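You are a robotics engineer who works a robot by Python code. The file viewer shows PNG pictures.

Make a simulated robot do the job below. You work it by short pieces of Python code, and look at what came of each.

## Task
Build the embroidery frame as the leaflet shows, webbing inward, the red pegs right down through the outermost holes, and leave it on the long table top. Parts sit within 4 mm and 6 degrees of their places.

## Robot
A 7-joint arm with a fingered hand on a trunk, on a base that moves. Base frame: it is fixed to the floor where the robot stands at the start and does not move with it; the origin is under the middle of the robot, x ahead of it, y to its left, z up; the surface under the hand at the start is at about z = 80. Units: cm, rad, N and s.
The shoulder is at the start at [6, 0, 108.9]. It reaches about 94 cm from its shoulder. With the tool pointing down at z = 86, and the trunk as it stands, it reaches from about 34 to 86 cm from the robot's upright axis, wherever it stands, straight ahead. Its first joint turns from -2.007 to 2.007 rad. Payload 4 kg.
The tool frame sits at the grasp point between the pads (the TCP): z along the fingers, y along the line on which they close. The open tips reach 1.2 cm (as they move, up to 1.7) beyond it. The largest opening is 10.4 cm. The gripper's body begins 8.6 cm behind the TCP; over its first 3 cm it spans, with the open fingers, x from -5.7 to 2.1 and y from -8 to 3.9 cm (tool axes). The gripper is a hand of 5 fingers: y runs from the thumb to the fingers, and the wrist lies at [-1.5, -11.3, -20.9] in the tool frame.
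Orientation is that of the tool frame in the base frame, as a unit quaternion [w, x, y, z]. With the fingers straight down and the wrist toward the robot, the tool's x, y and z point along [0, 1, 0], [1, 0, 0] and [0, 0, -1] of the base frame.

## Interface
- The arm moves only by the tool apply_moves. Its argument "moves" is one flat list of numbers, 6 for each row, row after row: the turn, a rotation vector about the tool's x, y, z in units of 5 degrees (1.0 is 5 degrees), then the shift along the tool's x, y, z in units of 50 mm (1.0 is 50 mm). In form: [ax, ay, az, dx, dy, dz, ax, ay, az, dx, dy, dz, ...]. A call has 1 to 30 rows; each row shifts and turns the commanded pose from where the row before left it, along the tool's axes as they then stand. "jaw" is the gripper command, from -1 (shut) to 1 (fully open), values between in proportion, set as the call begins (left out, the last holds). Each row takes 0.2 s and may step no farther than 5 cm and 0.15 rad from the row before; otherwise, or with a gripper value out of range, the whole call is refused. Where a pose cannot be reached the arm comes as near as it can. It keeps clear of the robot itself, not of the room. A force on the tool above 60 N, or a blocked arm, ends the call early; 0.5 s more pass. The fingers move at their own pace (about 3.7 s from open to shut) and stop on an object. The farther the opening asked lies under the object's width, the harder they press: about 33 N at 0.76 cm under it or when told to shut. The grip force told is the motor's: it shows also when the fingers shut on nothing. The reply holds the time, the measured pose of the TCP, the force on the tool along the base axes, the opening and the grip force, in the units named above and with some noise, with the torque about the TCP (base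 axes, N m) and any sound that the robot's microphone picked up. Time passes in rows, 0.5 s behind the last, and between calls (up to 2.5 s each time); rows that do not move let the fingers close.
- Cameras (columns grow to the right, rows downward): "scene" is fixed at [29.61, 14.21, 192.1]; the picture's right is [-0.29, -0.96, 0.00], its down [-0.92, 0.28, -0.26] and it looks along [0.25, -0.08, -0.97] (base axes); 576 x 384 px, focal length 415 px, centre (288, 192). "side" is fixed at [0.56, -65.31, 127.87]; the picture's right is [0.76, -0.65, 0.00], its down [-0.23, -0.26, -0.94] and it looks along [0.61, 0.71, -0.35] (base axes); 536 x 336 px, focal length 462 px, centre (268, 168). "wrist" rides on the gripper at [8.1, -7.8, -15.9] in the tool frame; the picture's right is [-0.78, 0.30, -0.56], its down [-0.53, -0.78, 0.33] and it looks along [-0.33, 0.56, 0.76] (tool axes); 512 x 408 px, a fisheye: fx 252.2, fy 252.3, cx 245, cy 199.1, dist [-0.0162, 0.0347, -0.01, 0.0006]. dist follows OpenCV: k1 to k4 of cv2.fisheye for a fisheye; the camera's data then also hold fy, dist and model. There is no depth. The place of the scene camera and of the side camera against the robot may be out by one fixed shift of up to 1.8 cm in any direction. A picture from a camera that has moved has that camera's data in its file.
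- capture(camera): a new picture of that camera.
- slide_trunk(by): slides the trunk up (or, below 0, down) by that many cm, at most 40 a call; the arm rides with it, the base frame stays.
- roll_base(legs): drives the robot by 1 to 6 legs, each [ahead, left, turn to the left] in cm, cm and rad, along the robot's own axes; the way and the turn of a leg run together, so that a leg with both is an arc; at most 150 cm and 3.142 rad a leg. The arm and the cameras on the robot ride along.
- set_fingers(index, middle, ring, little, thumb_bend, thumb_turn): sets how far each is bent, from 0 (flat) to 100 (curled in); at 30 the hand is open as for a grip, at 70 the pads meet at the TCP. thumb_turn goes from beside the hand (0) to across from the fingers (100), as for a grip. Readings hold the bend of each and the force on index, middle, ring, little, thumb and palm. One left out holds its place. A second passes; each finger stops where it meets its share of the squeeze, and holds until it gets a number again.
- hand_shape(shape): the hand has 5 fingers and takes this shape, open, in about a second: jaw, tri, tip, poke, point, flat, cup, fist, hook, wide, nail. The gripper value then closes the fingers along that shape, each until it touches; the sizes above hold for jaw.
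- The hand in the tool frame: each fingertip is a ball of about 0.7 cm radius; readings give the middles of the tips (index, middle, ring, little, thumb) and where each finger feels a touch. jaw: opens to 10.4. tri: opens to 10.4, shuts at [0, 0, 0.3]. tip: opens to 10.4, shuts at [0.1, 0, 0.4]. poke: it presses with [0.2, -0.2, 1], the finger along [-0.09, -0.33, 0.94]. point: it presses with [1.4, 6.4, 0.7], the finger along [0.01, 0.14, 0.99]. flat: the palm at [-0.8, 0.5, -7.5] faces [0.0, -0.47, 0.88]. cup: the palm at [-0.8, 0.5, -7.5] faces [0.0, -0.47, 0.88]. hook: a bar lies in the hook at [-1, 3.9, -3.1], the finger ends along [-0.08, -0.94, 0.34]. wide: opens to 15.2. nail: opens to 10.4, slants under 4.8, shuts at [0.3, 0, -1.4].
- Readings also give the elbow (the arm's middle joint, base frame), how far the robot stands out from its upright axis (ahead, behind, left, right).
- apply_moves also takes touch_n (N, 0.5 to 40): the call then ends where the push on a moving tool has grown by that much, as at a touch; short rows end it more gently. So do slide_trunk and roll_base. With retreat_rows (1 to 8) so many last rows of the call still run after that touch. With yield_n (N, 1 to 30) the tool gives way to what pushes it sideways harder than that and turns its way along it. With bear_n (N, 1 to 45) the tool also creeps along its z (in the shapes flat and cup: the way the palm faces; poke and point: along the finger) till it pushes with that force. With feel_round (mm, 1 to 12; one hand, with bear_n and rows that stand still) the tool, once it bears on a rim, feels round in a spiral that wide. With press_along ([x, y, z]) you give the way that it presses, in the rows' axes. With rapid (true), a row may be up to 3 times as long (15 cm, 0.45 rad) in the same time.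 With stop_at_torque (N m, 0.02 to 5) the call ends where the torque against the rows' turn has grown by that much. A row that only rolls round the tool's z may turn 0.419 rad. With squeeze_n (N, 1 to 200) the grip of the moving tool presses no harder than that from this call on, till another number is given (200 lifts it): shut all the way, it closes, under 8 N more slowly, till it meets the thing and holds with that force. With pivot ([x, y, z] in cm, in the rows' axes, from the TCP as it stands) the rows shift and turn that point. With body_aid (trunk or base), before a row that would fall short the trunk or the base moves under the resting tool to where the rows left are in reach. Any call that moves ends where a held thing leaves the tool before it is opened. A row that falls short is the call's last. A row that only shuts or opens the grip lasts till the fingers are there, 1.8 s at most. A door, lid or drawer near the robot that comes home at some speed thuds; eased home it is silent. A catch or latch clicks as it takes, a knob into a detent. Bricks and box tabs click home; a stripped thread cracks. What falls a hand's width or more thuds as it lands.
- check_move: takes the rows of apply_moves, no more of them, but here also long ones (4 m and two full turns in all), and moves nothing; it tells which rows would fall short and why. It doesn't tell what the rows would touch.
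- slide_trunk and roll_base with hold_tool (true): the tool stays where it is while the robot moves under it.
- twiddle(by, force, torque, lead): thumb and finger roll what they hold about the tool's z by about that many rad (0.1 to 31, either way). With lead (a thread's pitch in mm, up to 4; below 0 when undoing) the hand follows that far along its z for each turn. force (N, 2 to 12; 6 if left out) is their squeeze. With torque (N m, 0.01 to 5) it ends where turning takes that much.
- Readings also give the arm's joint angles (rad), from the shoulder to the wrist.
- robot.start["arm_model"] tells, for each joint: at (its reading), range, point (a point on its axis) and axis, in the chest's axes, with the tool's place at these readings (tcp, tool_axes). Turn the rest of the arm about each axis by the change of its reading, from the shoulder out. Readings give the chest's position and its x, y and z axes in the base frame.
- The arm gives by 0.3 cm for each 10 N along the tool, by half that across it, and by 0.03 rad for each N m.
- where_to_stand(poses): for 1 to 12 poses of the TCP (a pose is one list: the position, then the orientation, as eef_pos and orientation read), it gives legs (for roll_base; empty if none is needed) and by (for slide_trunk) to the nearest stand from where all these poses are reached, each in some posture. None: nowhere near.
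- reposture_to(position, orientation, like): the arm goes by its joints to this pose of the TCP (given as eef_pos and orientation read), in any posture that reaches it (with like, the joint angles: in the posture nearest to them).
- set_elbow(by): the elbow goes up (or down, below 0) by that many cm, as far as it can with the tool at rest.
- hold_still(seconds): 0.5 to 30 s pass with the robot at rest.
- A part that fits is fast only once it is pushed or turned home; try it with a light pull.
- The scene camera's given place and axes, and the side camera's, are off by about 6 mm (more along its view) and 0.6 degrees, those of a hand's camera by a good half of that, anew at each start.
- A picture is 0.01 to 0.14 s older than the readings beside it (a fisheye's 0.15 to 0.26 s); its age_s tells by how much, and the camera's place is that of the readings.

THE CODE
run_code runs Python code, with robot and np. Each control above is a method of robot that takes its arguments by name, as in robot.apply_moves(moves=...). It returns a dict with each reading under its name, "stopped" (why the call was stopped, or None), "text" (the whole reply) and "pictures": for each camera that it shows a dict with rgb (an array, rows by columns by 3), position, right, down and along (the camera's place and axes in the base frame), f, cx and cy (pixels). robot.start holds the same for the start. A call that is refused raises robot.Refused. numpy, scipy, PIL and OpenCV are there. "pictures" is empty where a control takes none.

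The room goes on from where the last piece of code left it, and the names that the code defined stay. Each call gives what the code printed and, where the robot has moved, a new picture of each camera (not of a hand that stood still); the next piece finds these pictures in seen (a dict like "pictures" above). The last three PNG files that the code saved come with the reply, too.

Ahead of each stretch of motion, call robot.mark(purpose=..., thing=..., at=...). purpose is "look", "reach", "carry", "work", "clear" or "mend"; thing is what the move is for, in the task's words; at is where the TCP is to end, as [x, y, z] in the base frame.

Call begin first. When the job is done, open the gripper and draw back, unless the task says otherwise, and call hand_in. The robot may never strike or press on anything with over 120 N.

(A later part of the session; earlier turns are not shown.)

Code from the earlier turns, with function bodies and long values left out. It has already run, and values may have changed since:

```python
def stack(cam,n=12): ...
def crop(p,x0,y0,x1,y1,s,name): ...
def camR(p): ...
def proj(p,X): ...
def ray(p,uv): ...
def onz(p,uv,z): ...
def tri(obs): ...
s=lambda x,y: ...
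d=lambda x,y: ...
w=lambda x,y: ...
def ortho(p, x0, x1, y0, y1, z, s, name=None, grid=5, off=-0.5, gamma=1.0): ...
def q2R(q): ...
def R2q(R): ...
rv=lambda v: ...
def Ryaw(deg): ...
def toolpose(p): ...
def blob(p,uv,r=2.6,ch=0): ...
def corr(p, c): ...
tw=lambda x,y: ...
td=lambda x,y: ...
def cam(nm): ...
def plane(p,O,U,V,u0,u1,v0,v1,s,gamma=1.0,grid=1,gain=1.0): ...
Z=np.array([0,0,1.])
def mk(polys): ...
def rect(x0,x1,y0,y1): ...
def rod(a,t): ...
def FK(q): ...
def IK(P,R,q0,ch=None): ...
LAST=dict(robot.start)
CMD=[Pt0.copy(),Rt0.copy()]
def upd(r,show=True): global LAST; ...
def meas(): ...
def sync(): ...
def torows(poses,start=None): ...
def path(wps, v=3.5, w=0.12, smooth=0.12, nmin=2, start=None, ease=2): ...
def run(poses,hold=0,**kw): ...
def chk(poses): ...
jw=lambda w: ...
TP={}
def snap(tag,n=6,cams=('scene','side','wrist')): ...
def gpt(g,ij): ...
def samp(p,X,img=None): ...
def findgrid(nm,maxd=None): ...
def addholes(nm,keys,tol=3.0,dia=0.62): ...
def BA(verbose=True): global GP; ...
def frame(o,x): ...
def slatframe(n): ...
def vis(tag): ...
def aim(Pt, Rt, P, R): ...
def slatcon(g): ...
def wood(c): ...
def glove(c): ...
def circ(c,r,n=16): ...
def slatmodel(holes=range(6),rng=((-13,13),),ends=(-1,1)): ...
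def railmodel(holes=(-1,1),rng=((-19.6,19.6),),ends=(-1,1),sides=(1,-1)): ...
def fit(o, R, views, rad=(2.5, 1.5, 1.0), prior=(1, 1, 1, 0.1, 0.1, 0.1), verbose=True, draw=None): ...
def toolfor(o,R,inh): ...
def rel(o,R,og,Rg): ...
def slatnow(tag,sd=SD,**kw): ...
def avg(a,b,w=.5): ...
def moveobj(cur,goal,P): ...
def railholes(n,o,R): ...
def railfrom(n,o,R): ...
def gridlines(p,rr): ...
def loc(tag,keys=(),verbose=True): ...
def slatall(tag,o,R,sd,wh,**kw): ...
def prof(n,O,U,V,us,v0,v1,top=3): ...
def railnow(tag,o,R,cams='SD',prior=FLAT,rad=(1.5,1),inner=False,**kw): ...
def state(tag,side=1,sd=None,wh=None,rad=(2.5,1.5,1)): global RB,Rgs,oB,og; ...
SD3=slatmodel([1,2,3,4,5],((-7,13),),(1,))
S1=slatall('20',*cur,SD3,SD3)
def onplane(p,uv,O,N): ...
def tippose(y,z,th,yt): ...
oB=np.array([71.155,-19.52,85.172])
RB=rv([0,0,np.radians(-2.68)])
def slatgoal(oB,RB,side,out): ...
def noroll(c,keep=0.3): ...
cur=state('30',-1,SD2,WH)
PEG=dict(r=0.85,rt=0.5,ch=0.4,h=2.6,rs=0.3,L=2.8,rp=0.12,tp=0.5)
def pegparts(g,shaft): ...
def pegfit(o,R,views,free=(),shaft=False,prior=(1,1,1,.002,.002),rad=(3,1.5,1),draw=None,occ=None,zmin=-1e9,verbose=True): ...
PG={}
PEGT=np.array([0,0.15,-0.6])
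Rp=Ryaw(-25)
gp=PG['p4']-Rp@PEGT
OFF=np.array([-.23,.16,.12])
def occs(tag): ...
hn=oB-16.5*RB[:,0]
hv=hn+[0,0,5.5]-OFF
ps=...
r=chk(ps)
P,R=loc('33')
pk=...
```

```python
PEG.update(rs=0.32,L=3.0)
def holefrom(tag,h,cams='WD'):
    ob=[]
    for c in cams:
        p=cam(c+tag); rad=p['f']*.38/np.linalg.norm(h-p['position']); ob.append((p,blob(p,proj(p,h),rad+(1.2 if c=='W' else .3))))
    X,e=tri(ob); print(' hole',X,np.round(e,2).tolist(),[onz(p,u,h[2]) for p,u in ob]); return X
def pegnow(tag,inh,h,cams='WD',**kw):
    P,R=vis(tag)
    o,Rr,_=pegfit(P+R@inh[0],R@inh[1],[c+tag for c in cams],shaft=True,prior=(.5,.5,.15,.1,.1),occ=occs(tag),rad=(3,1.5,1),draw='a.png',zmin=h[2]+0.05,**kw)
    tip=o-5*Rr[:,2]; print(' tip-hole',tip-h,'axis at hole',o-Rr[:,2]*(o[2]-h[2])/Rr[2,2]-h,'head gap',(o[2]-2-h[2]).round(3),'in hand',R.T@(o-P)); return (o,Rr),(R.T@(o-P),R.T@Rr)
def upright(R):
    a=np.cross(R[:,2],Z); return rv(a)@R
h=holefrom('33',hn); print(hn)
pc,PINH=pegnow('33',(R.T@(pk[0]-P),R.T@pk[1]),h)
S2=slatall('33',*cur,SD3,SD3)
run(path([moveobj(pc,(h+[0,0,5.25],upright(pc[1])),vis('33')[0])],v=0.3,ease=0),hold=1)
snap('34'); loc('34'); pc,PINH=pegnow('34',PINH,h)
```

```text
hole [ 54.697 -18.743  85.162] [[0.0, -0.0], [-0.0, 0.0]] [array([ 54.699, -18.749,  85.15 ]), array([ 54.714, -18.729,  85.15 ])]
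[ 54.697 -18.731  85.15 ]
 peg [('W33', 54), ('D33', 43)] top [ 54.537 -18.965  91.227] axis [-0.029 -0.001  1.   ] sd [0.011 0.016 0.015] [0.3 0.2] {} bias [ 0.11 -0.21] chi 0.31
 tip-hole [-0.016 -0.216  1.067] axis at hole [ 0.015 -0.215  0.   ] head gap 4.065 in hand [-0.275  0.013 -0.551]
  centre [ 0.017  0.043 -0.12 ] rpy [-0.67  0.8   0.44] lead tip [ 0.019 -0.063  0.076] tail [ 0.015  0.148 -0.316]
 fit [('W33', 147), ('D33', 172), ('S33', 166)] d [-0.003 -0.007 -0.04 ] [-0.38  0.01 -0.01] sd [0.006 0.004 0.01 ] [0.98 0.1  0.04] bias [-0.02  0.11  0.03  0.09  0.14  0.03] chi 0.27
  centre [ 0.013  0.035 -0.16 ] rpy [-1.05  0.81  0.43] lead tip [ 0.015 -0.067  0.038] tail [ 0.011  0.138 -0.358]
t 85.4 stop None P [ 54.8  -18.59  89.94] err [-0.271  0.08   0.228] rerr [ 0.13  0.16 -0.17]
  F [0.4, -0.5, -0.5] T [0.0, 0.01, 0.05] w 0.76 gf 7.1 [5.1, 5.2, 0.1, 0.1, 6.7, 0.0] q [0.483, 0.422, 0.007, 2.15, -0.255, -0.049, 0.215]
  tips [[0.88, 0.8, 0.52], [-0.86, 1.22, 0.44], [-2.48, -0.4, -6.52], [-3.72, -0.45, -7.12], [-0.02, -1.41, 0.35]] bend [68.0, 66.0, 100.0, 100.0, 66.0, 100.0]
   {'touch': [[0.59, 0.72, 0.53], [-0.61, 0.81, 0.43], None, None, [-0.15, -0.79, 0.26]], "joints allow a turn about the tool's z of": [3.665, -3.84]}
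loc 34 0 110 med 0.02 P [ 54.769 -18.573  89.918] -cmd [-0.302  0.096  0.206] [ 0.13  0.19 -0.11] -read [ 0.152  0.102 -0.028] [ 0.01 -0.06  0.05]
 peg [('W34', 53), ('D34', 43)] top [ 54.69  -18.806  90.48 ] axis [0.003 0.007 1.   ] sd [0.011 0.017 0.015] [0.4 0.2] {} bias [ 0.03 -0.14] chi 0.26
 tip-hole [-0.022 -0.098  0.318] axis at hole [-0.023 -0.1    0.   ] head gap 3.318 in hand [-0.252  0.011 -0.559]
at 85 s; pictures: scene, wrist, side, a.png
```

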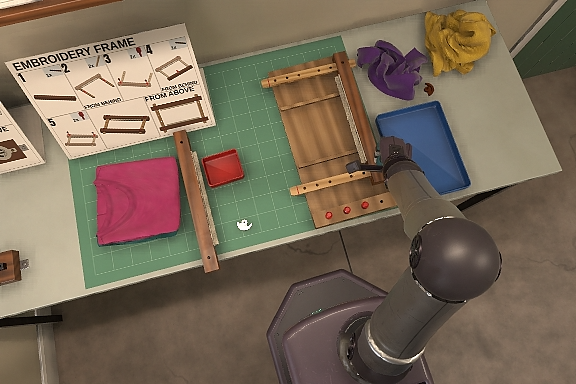

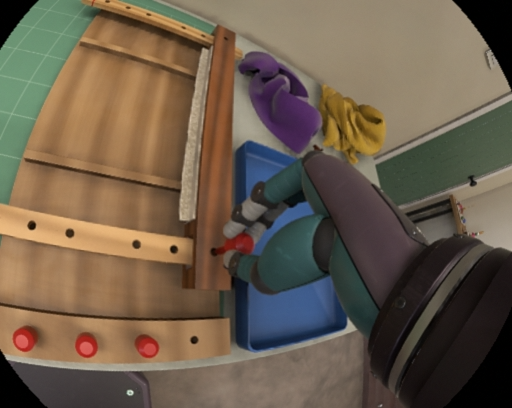

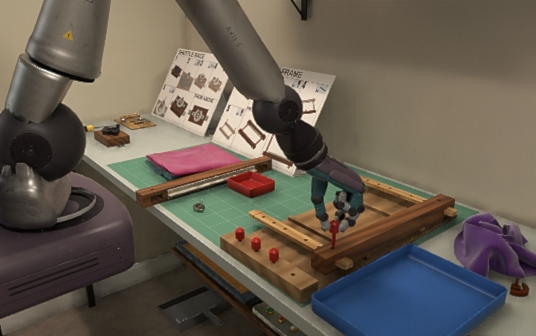

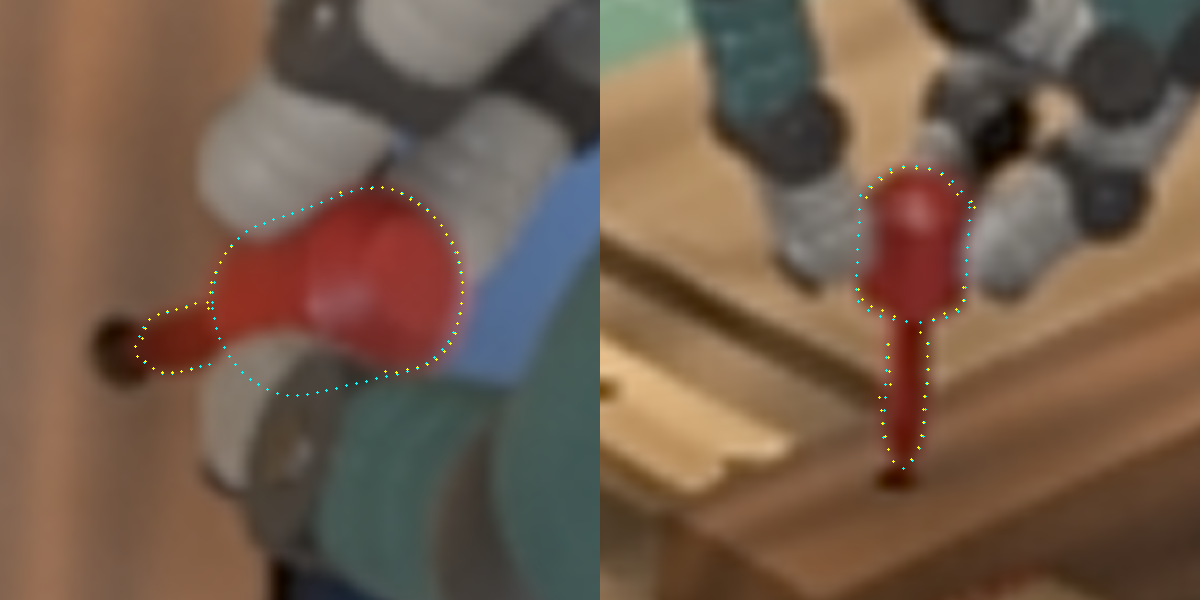

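```python
robot.mark(purpose='work',thing='red peg',at=(hn+[0,0,1.5]).tolist())
def down(dxy,dz,step=0.25,**kw):
    n=int(np.ceil(dz/step)); P0=CMD[0].copy()
    return run([(P0+np.r_[dxy,-dz*(i+1)/n],CMD[1]) for i in range(n)],**kw)
down([0.02,0.08],1.3,touch_n=2.5)
snap('35'); loc('35'); pc,PINH=pegnow('35',PINH,h); railnow('35',oB,RB,'SDW',inner=True,prior=(1,1,.3,.05,.02,.1));
```

```text
t 87.1 stop None P [ 54.98 -18.55  88.47] err [-0.111  0.04   0.058] rerr [ 0.19  0.06 -0.17]
  F [-0.2, 0.0, -1.1] T [0.02, -0.03, -0.01] w 0.76 gf 7.1 [5.0, 5.2, 0.0, 0.0, 6.7, 0.0] q [0.452, 0.463, -0.024, 2.152, -0.243, -0.093, 0.211]
  tips [[0.88, 0.8, 0.52], [-0.86, 1.22, 0.44], [-2.48, -0.4, -6.52], [-3.72, -0.45, -7.12], [-0.02, -1.41, 0.35]] bend [68.0, 66.0, 100.0, 100.0, 66.0, 100.0]
   {'touch': [[0.52, 0.64, 0.45], [-0.61, 0.83, 0.44], None, None, [-0.17, -0.8, 0.38]], "joints allow a turn about the tool's z of": [3.665, -3.84]}
loc 35 0 88 med 0.02 P [ 54.879 -18.518  88.582] -cmd [-0.213  0.072  0.17 ] [ 0.22  0.2  -0.09] -read [0.043 0.068 0.04 ] [ 0.02 -0.01 -0.03]
 peg [('W35', 36), ('D35', 30)] top [ 54.818 -18.772  89.121] axis [ 0.023 -0.013  1.   ] sd [0.014 0.027 0.019] [0.9 0.7] {} bias [ 0.02 -0.19] chi 0.51
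 tip-hole [ 0.007  0.037 -1.04 ] axis at hole [0.031 0.024 0.   ] head gap 1.958 in hand [-0.262  0.036 -0.537]
 fit [('S35', 77), ('D35', 138), ('W35', 180)] d [ 0.013  0.046 -0.025] [ 0.77 -0.05 -0.04] sd [0.014 0.007 0.011] [0.67 0.04 0.03] bias [-0.12  0.23 -0.11 -0.   -0.07 -0.02] chi 0.29
at 87 s; pictures: scene, wrist, side, a.png
```

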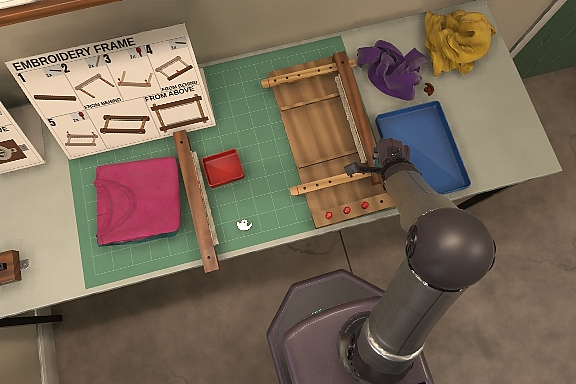

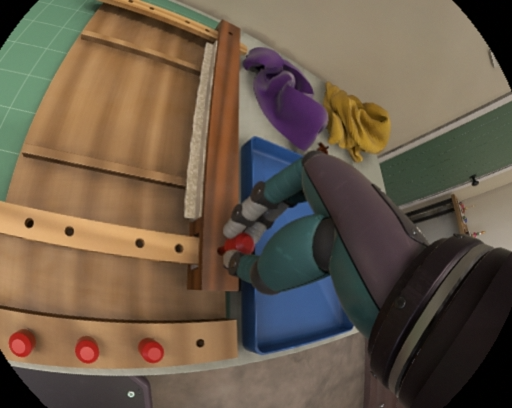

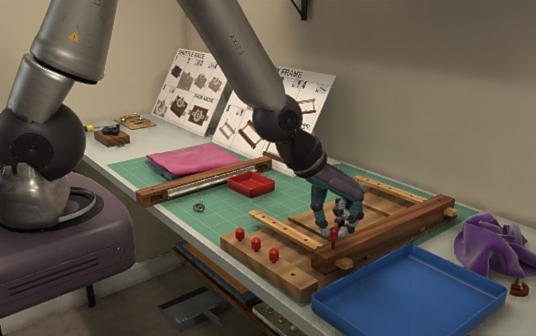

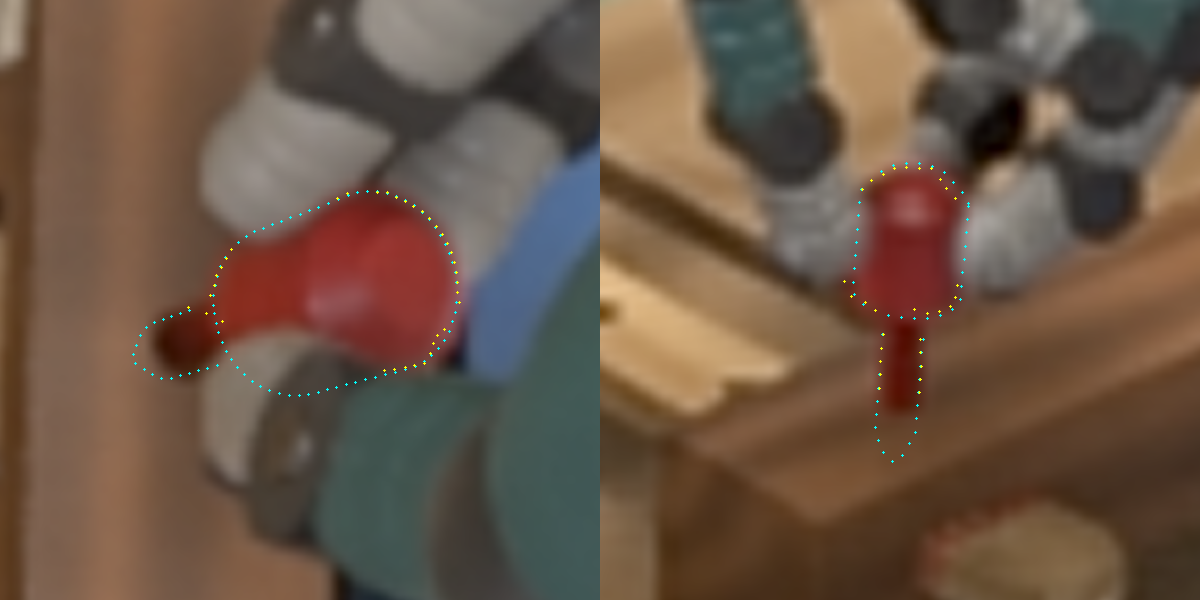

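```python
down([-0.07,0.02],1.92,touch_n=2.5)
snap('36'); loc('36'); pc,PINH=pegnow('36',PINH,h); railnow('36',oB,RB,'SDW',inner=True,prior=(1,1,.3,.05,.02,.1));
```

```text
t 89.1 stop None P [ 54.8  -18.47  86.5 ] err [-0.221  0.1    0.008] rerr [ 0.19  0.06 -0.17]
  F [0.7, 0.1, 0.2] T [-0.01, -0.01, 0.02] w 0.76 gf 7.0 [5.3, 5.3, 0.0, 0.1, 6.5, 0.0] q [0.429, 0.522, -0.052, 2.155, -0.23, -0.155, 0.206]
  tips [[0.88, 0.8, 0.52], [-0.86, 1.22, 0.44], [-2.48, -0.4, -6.52], [-3.72, -0.45, -7.12], [-0.02, -1.41, 0.35]] bend [68.0, 66.0, 100.0, 100.0, 66.0, 100.0]
   {'touch': [[0.44, 0.59, 0.5], [-0.61, 0.85, 0.42], None, None, [-0.09, -0.76, 0.3]], "joints allow a turn about the tool's z of": [3.665, -3.84]}
loc 36 0 59 med 0.02 P [ 54.739 -18.468  86.657] -cmd [-0.282  0.102  0.164] [ 0.21  0.21 -0.08] -read [ 0.111  0.127 -0.008] [ 0.02 -0.01  0.06]
 peg [('W36', 30), ('D36', 13)] top [ 54.712 -18.759  87.126] axis [0.058 0.026 0.998] sd [0.028 0.048 0.029] [2.7 2.2] {} bias [ 0.07 -0.08] chi 0.35
 tip-hole [-0.274 -0.145 -3.026] axis at hole [-0.098 -0.067  0.   ] head gap -0.037 in hand [-0.281  0.085 -0.469]
 fit [('S36', 75), ('D36', 119), ('W36', 162)] d [ 0.008  0.024 -0.009] [ 0.55 -0.06 -0.06] sd [0.029 0.009 0.013] [0.67 0.05 0.03] bias [-0.1   0.26 -0.15  0.01 -0.04  0.04] chi 0.24
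at 89 s; pictures: scene, wrist, side, a.png
```

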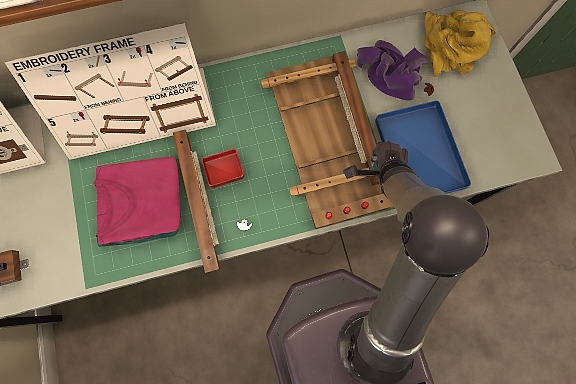

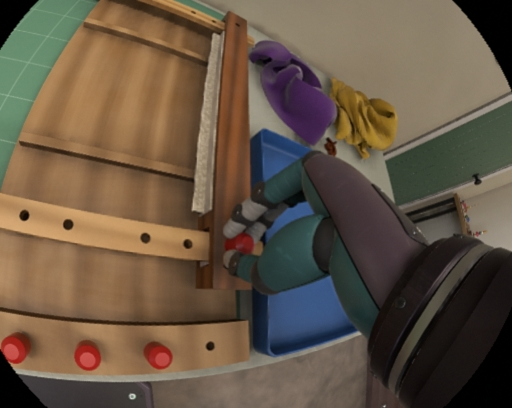

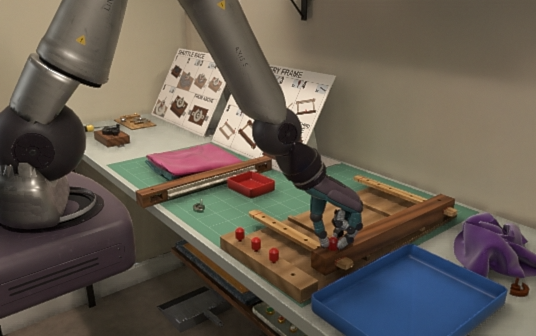

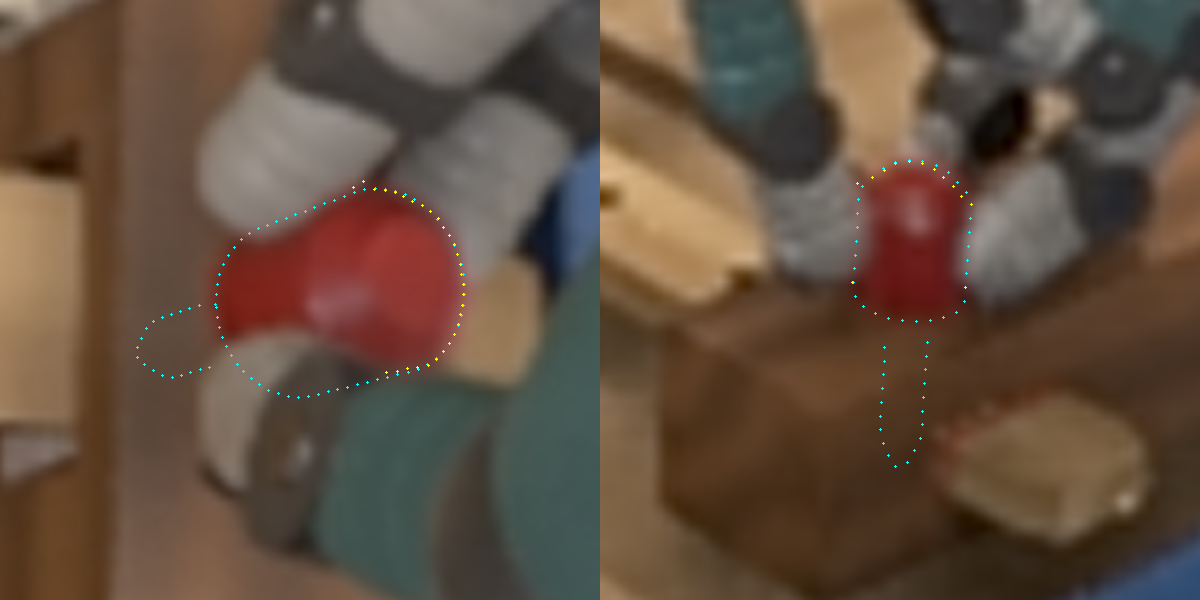

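```python
robot.mark(purpose='clear',thing='red peg',at=[54.7,-18.5,90.0])
run([(CMD[0]+[0,0,-0.03],CMD[1])],jaw=jw(3.3))
PEGT=np.array([-0.12,0.03,-0.58])
Rp=Ryaw(-19); gp=PG['p3']+[.04,.08,0]-Rp@PEGT; OFF=np.array([-.23,.14,.22])
robot.mark(purpose='reach',thing='red peg',at=gp.tolist())
ps=path([(CMD[0]+[0,0,3.8],CMD[1]),(gp-OFF+[0,0,4.8],Rp),(gp-OFF,Rp)],v=2.2,smooth=0.12,ease=3)
r=chk(ps); assert 'every row' in r['text']
run(ps,hold=2)
snap('37'); P,R=loc('37')
pk=pegfit(PG['p3'],np.eye(3),['W37'],prior=(1,1,.02,.002,.002),occ=occs('37')); print(R.T@(pk[0]-P),R.T@(PG['p3']-P))
pegfit(h+[0,0,2],np.eye(3),['W37','D37'],draw='a.png');
```

```text
t 90.6 stop None P [ 54.96 -18.57  86.5 ] err [-0.061 -0.     0.038] rerr [ 0.19  0.06 -0.17]
  F [0.5, -0.8, 0.3] T [0.02, 0.0, 0.01] w 3.36 gf 0.1 [0.0, 0.1, 0.1, 0.0, 0.1, 0.0] q [0.428, 0.525, -0.054, 2.152, -0.229, -0.155, 0.206]
  tips [[0.91, 2.42, 0.37], [-0.9, 2.32, 0.36], [-2.45, -0.72, -5.55], [-3.61, -0.75, -6.31], [0.01, -2.47, 0.3]] bend [57.0, 57.0, 95.0, 97.0, 57.0, 100.0]
   {"joints allow a turn about the tool's z of": [3.665, -3.84]}
12 every row is in reach
fingertips at the last pose, as now bent (base frame): [[48.9, -12.4, 84.3], [48.3, -14.1, 84.3], [44.9, -14.6, 90.3], [44.4, -15.6, 91.0], [44.0, -11.6, 84.4]]
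t 93.5 stop None P [ 46.38 -12.43  85.02] err [-0.133  0.019  0.385] rerr [ 0.23 -0.12  0.04]
  F [0.2, -0.1, -0.1] T [-0.01, -0.01, 0.01] w 3.32 gf 0.0 [0.0, 0.0, 0.1, 0.0, 0.1, 0.0] q [0.454, 0.457, -0.021, 2.482, -0.222, -0.45, 0.094]
  tips [[0.88, 2.3, 0.38], [-0.9, 2.32, 0.36], [-2.61, -0.75, -5.56], [-3.59, -0.95, -6.14], [0.01, -2.47, 0.3]] bend [58.0, 57.0, 95.0, 96.0, 57.0, 100.0]
   {'mean force': [-0.01, -0.08, 0.01], "joints allow a turn about the tool's z of": [0.698, -5.934]}
loc 37 0 171 med 0.04 P [ 46.308 -12.349  84.897] -cmd [-0.206  0.1    0.261] [0.18 0.03 0.03] -read [0.048 0.147 0.04 ] [ 0.08 -0.03  0.01]
 peg [('W37', 71)] top [ 46.276 -12.497  85.435] axis [-0.  0.  1.] sd [0.008 0.014 0.02 ] [0.1 0.1] {} bias [0.04] chi 0.16
[-0.149  0.017 -0.539] [-0.177 -0.019 -0.539]
 peg [('W37', 0), ('D37', 34)] top [ 54.994 -18.48   86.902] axis [-0.  0.  1.] sd [0.66  0.558 0.488] [0.1 0.1] {} bias [ 0.   -0.08] chi 0.3
at 94 s; pictures: scene, wrist, side, a.png
```

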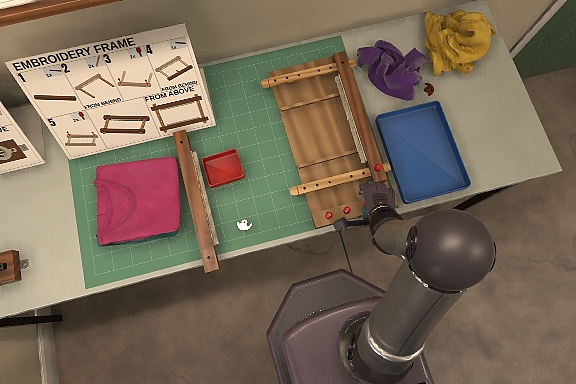

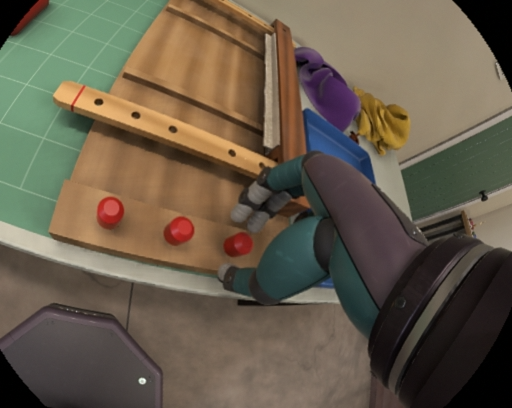

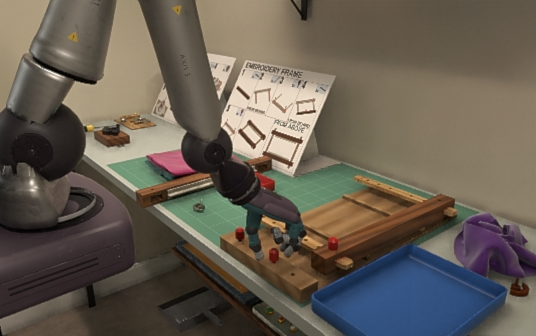

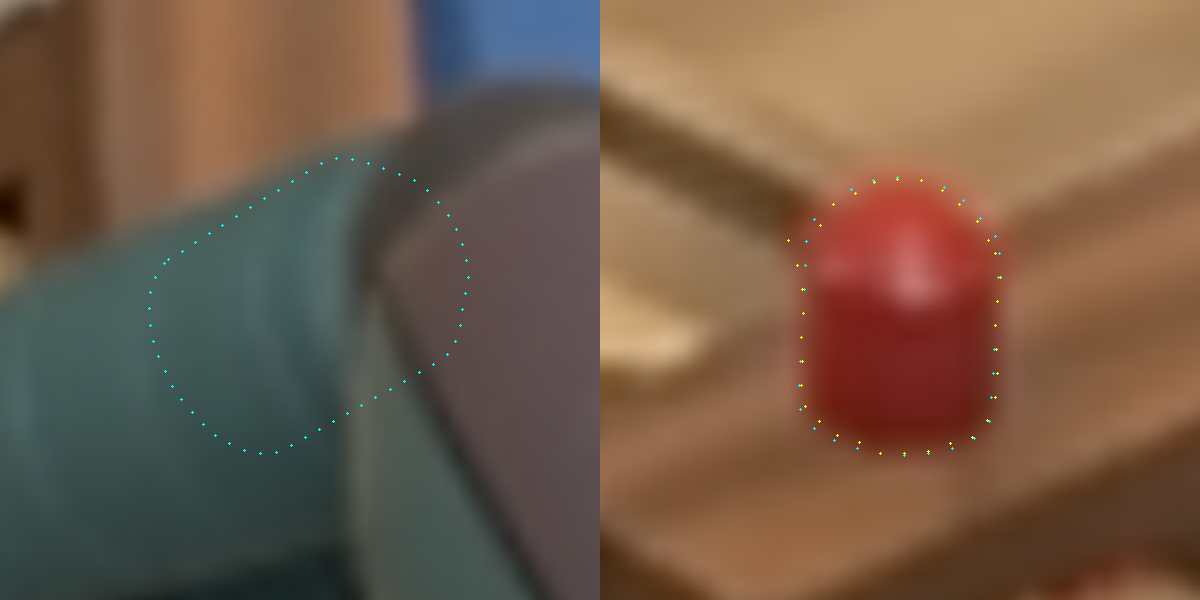

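```python
run([],hold=4,jaw=-1,squeeze_n=8)
assert LAST['finger forces'][4]>3
oB[2]=85.15; oB,RB=railnow('33',oB,RB,'SDW',inner=True); hf=oB+16.5*RB[:,0]; hf[2]=85.16; print(hf)
robot.mark(purpose='carry',thing='red peg',at=(hf+[0,0,1.5]).tolist())
hv=hf+[0.08,0.2,5.5]-np.array([-.25,.2,.2])
ps=path([(CMD[0]+[0,0,3.5],CMD[1]),(CMD[0]+[3,0,8.5],CMD[1]),(hv+[-2,0.3,2.5],CMD[1]),(hv,CMD[1])],v=3,smooth=0.06,ease=4)
r=chk(ps); assert 'every row' in r['text']
run(ps,hold=1)
snap('38'); P,R=loc('38')
h=holefrom('38',hf); print(hf)
pc,PINH=pegnow('38',(np.array([-.22,0,-.54]),R.T@np.eye(3)),h); pc,PINH=pegnow('38',PINH,h)
oB,RB=railnow('38',oB,RB,'SDW',inner=True); og,Rgs=slatgoal(oB,RB,1,0); S1=slatall('38',*S1,SD3,SD3)
```

```text
t 96.3 stop None P [ 46.48 -12.42  84.88] err [-0.033  0.029  0.245] rerr [0.25 0.04 0.04]
  F [-0.2, 1.2, -0.1] T [-0.01, -0.05, -0.02] w 1.18 gf 7.8 [1.7, 4.2, 0.0, 0.1, 5.1, 0.0] q [0.452, 0.461, -0.021, 2.48, -0.218, -0.449, 0.094]
  tips [[0.89, 0.83, 0.32], [-0.91, 1.22, 0.47], [-2.5, -0.57, -6.35], [-3.6, -0.67, -6.94], [0.1, -1.55, 0.25]] bend [70.0, 66.0, 100.0, 100.0, 64.0, 100.0]
   {'mean force': [0.24, -0.04, 0.06], 'touch': [[0.45, 0.39, 0.35], [-0.78, 0.71, 0.44], None, None, [-0.11, -0.93, 0.35]], "joints allow a turn about the tool's z of": [0.698, -5.934]}
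 fit [('S33', 95), ('D33', 143), ('W33', 199)] d [-0.001  0.013 -0.   ] [ 0.   -0.01 -0.08] sd [0.011 0.006 0.003] [0.03 0.01 0.03] bias [-0.16  0.21 -0.03  0.12 -0.04 -0.02] chi 0.28
[ 87.663 -20.205  85.16 ]
21 every row is in reach
fingertips at the last pose, as now bent (base frame): [[88.8, -19.6, 90.3], [88.7, -21.4, 90.2], [86.4, -22.3, 97.0], [86.0, -23.3, 97.6], [86.4, -19.6, 90.4]]
t 101.1 stop None P [ 87.89 -20.13  90.42] err [-0.103  0.075 -0.04 ] rerr [0.25 0.04 0.04]
  F [0.6, -0.1, -0.1] T [0.01, 0.02, 0.05] w 1.24 gf 7.8 [1.9, 5.5, 0.1, 0.0, 6.5, 0.1] q [0.346, 1.117, 0.15, 0.829, -0.257, 0.562, 0.18]
  tips [[0.81, 0.85, 0.29], [-0.78, 1.25, 0.4], [-2.48, -0.52, -6.61], [-3.71, -0.52, -7.16], [-0.02, -1.42, 0.17]] bend [70.0, 66.0, 100.0, 100.0, 63.0, 100.0]
   {'touch': [[0.31, 0.44, 0.45], [-0.67, 0.81, 0.4], None, None, [-0.13, -0.9, 0.16]], "joints allow a turn about the tool's z of": [1.047, -0.873]}
loc 38 0 66 med 0.01 P [ 87.739 -20.091  90.549] -cmd [-0.254  0.114  0.089] [0.25 0.04 0.01] -read [-0.166  0.001  0.096] [-0.01  0.03 -0.01]
 hole [ 87.626 -20.293  85.171] [[0.39, -0.24], [-0.2, 0.07]] [array([ 87.6  , -20.259,  85.16 ]), array([ 87.718, -20.288,  85.16 ])]
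[ 87.663 -20.205  85.16 ]
 peg [('W38', 53), ('D38', 41)] top [ 87.577 -20.526  91.076] axis [-0.009 -0.041  0.999] sd [0.017 0.022 0.022] [0.4 0.3] {} bias [ 0.03 -0.12] chi 0.44
 tip-hole [-0.002 -0.028  0.909] axis at hole [0.006 0.009 0.   ] head gap 3.905 in hand [-0.461 -0.013 -0.529]
 peg [('W38', 52), ('D38', 41)] top [ 87.573 -20.528  91.076] axis [-0.011 -0.042  0.999] sd [0.017 0.022 0.022] [0.4 0.3] {} bias [ 0.02 -0.12] chi 0.5
 tip-hole [-0.    -0.026  0.909] axis at hole [0.009 0.012 0.   ] head gap 3.905 in hand [-0.465 -0.017 -0.529]
 fit [('S38', 71), ('D38', 129), ('W38', 86)] d [-0.07  -0.042  0.   ] [-0.    0.    0.06] sd [0.014 0.009 0.003] [0.03 0.01 0.04] bias [-0.26  0.32 -0.17 -0.01 -0.06  0.09] chi 0.22
  centre [-0.005 -0.002 -0.088] rpy [-0.33  1.31 -0.49] lead tip [-0.001  0.118  0.232] tail [-0.009 -0.122 -0.407]
 fit [('W38', 161), ('D38', 164), ('S38', 172)] d [-0.012 -0.003 -0.007] [-0.34 -0.38  0.09] sd [0.006 0.004 0.011] [0.97 0.11 0.04] bias [-0.04  0.17 -0.08  0.05  0.2   0.07] chi 0.34
  centre [-0.017 -0.005 -0.094] rpy [-0.68  0.93 -0.4 ] lead tip [-0.015  0.093  0.132] tail [-0.019 -0.104 -0.321]
at 101 s; pictures: scene, wrist, side, a.png
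```

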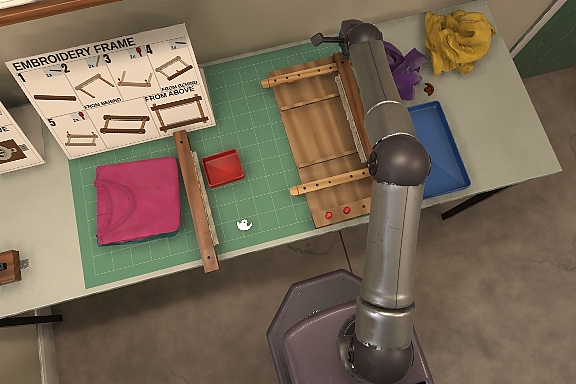

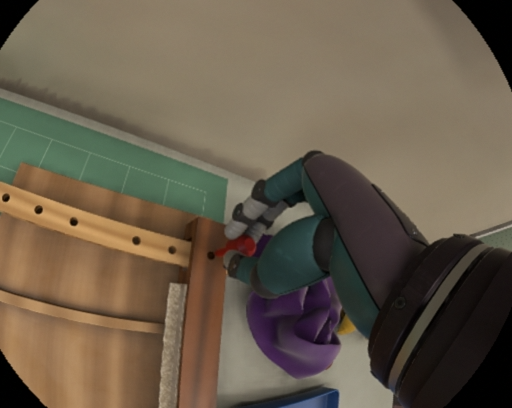

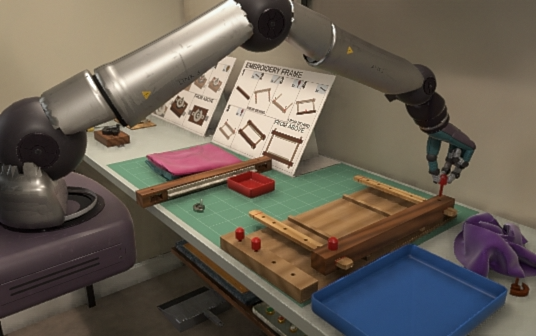

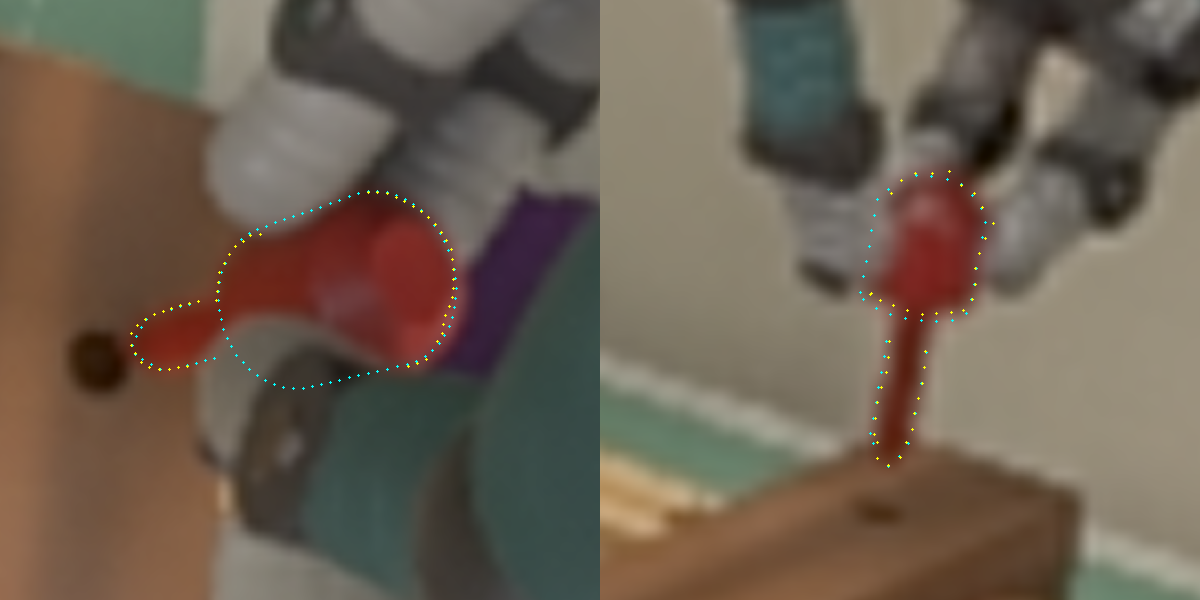

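```python
run(path([moveobj(pc,(h+[0,0.02,5.15],upright(pc[1])),vis('38')[0])],v=0.3,ease=0),hold=1)
snap('39'); loc('39'); pc,PINH=pegnow('39',PINH,h); railnow('39',oB,RB,'W',inner=True);
```

```text
t 102.3 stop None P [ 87.96 -19.97  89.72] err [-0.081  0.002  0.034] rerr [ 0.03 -0.05 -0.06]
  F [0.1, 0.7, 0.5] T [-0.02, 0.0, -0.01] w 1.03 gf 7.7 [1.1, 5.7, 0.0, 0.0, 6.2, 0.0] q [0.307, 1.122, 0.101, 0.836, -0.284, 0.548, 0.216]
  tips [[0.89, 0.76, 0.35], [-0.78, 1.25, 0.4], [-2.48, -0.52, -6.61], [-3.71, -0.52, -7.16], [-0.02, -1.34, 0.35]] bend [69.0, 66.0, 100.0, 100.0, 64.0, 100.0]
   {'touch': [[0.38, 0.37, 0.44], [-0.72, 0.85, 0.43], None, None, [-0.11, -0.88, 0.33]], "joints allow a turn about the tool's z of": [1.047, -0.873]}
loc 39 0 61 med 0.01 P [ 87.842 -19.996  89.807] -cmd [-0.2   -0.024  0.122] [ 0.11  0.01 -0.01] -read [ 0.063 -0.025  0.09 ] [ 0.05 -0.04 -0.11]
 peg [('W39', 52), ('D39', 39)] top [ 87.667 -20.292  90.428] axis [-0.003  0.023  1.   ] sd [0.016 0.021 0.018] [0.4 0.3] {} bias [-0.05 -0.13] chi 0.36
 tip-hole [ 0.054 -0.116  0.258] axis at hole [ 0.055 -0.122  0.   ] head gap 3.256 in hand [-0.362 -0.066 -0.606]
 fit [('W39', 84)] d [ 0.033 -0.067  0.   ] [-0.    0.    0.14] sd [0.015 0.014 0.003] [0.03 0.01 0.07] bias [-0.06  0.2 ] chi 0.24
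at 102 s; pictures: scene, wrist, side, a.png
```

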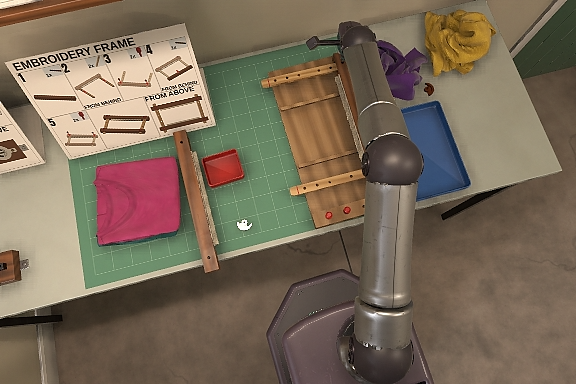

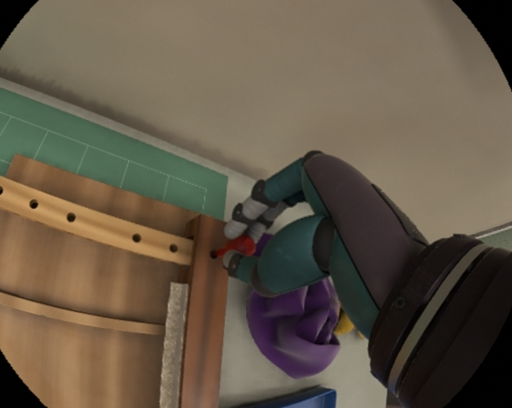

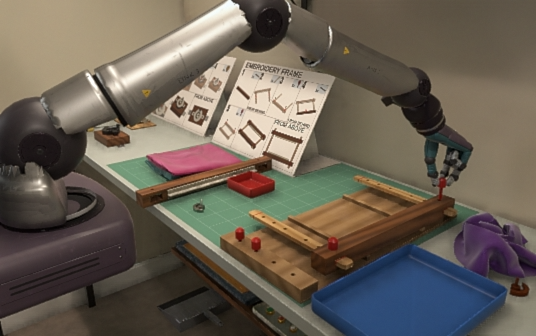

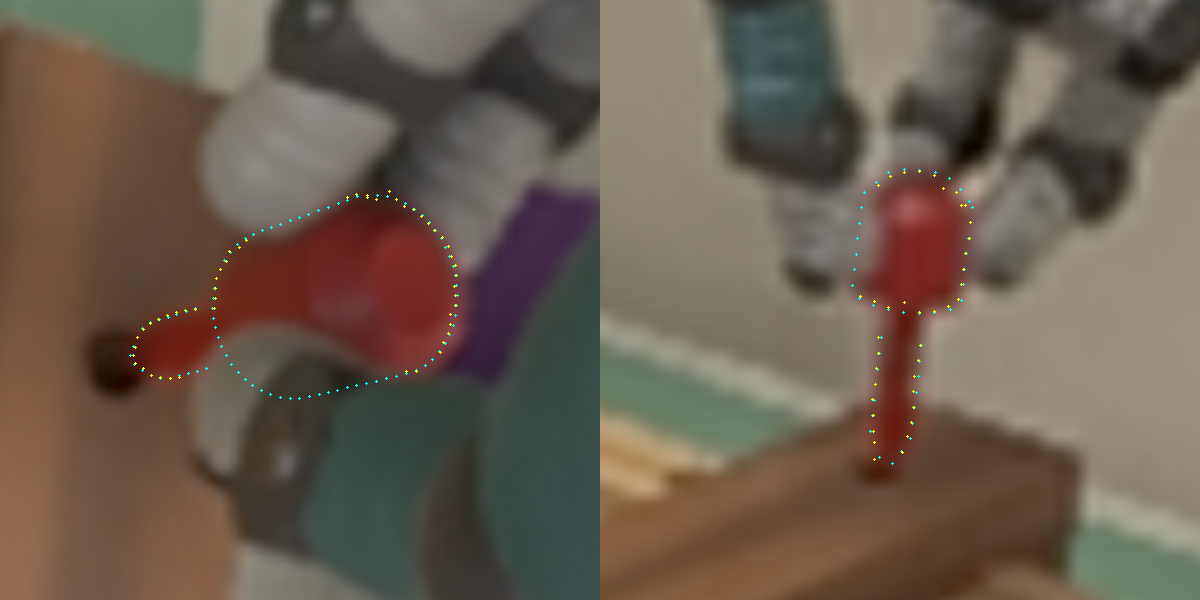

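```python
robot.mark(purpose='work',thing='red peg',at=(hf+[0,0,1.5]).tolist())
down([-0.03,0.05],1.25,touch_n=2.5)
snap('40'); loc('40'); pc,PINH=pegnow('40',PINH,h); railnow('40',oB,RB,'SDW',inner=True,prior=(1,1,.3,.05,.02,.1));
```

```text
t 103.7 stop None P [ 87.85 -20.    88.59] err [-0.161 -0.078  0.154] rerr [ 0.03 -0.05 -0.06]
  F [-0.5, -0.4, -0.5] T [-0.01, -0.03, 0.01] w 1.03 gf 8.2 [1.1, 5.7, 0.1, 0.0, 6.2, 0.0] q [0.305, 1.138, 0.096, 0.843, -0.284, 0.527, 0.223]
  tips [[0.89, 0.76, 0.35], [-0.78, 1.25, 0.4], [-2.48, -0.52, -6.61], [-3.71, -0.52, -7.16], [-0.02, -1.34, 0.35]] bend [69.0, 66.0, 100.0, 100.0, 64.0, 100.0]
   {'touch': [[0.46, 0.35, 0.35], [-0.69, 0.8, 0.36], None, None, [-0.15, -0.87, 0.33]], "joints allow a turn about the tool's z of": [1.047, -0.873]}
loc 40 0 60 med 0.0 P [ 87.765 -19.847  88.721] -cmd [-0.247  0.075  0.285] [ 0.11 -0.    0.01] -read [ 0.012 -0.014  0.142] [-0.01 -0.02 -0.01]
 peg [('W40', 36), ('D40', 30)] top [ 87.607 -20.209  89.251] axis [-0.005  0.023  1.   ] sd [0.02  0.03  0.023] [0.8 0.7] {} bias [-0.02 -0.14] chi 0.39
 tip-hole [ 0.006 -0.031 -0.919] axis at hole [ 0.002 -0.01   0.   ] head gap 2.08 in hand [-0.415 -0.029 -0.513]
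 fit [('S40', 30), ('D40', 113), ('W40', 71)] d [ 0.005 -0.027  0.026] [-0.47  0.08  0.08] sd [0.022 0.011 0.014] [0.77 0.06 0.06] bias [ 0.06  0.41  0.01  0.05 -0.04  0.05] chi 0.18
at 104 s; pictures: scene, wrist, side, a.png
```

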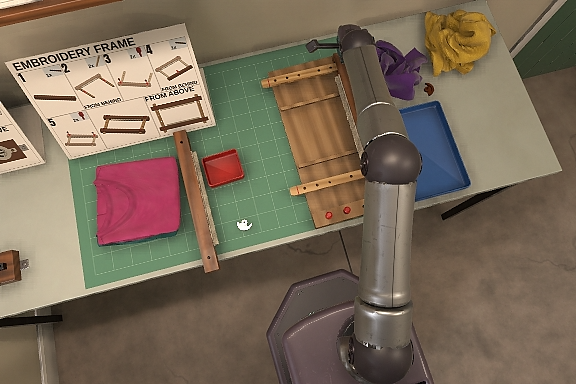

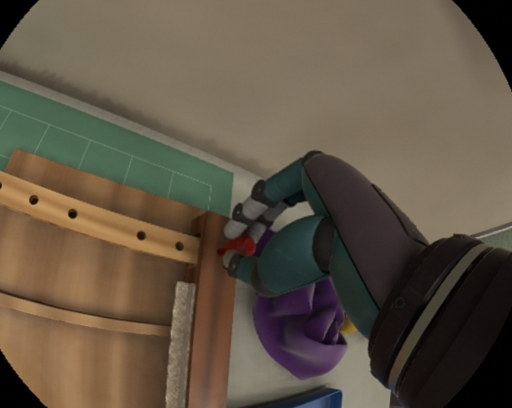

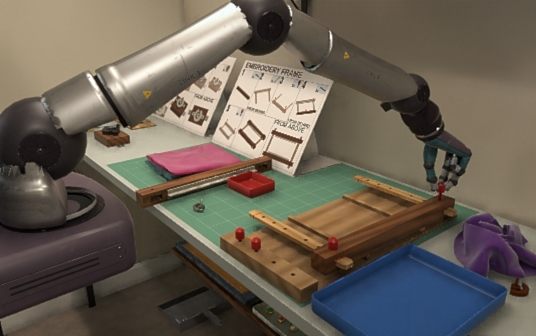

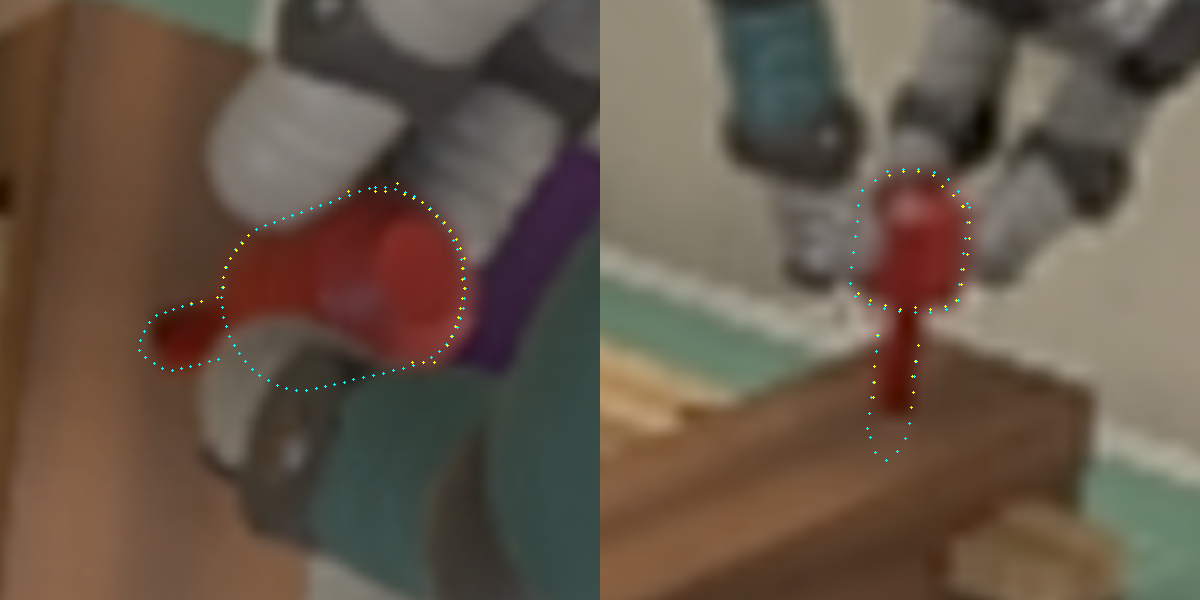

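```python
down([0.01,-0.03],1.98,touch_n=2.5)
snap('41'); loc('41'); pc,PINH=pegnow('41',PINH,h); railnow('41',oB,RB,'SDW',inner=True,prior=(1,1,.3,.05,.02,.1));
```

```text
t 105.8 stop None P [ 87.94 -19.82  86.6 ] err [-0.081  0.132  0.144] rerr [ 0.03 -0.05 -0.06]
  F [-0.2, 0.1, -0.2] T [0.0, 0.02, -0.03] w 1.16 gf 8.1 [1.1, 5.9, 0.0, 0.0, 6.5, 0.0] q [0.3, 1.169, 0.086, 0.843, -0.286, 0.494, 0.232]
  tips [[0.89, 0.76, 0.35], [-0.96, 1.17, 0.37], [-2.48, -0.52, -6.61], [-3.71, -0.52, -7.16], [0.09, -1.32, 0.22]] bend [69.0, 67.0, 100.0, 100.0, 64.0, 100.0]
   {'touch': [[0.42, 0.42, 0.39], [-0.79, 0.79, 0.17], None, None, [-0.08, -0.89, 0.22]], "joints allow a turn about the tool's z of": [1.047, -0.873]}
loc 41 0 59 med 0.01 P [ 87.739 -19.862  86.627] -cmd [-0.283  0.09   0.171] [ 0.05  0.05 -0.03] -read [-0.079 -0.001  0.149] [-0.   -0.   -0.01]
 peg [('W41', 26), ('D41', 16)] top [ 87.562 -20.187  87.211] axis [0.017 0.079 0.997] sd [0.039 0.054 0.029] [3. 3.] {} bias [ 0.1 -0.1] chi 0.32
 tip-hole [-0.151 -0.289 -2.944] axis at hole [-0.1   -0.056  0.   ] head gap 0.039 in hand [-0.389 -0.06  -0.568]
 fit [('S41', 20), ('D41', 109), ('W41', 51)] d [ 0.014 -0.025  0.014] [-0.34  0.05  0.02] sd [0.037 0.012 0.017] [0.83 0.06 0.08] bias [-0.    0.3  -0.33 -0.01  0.    0.11] chi 0.16
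at 106 s; pictures: scene, wrist, side, a.png
```

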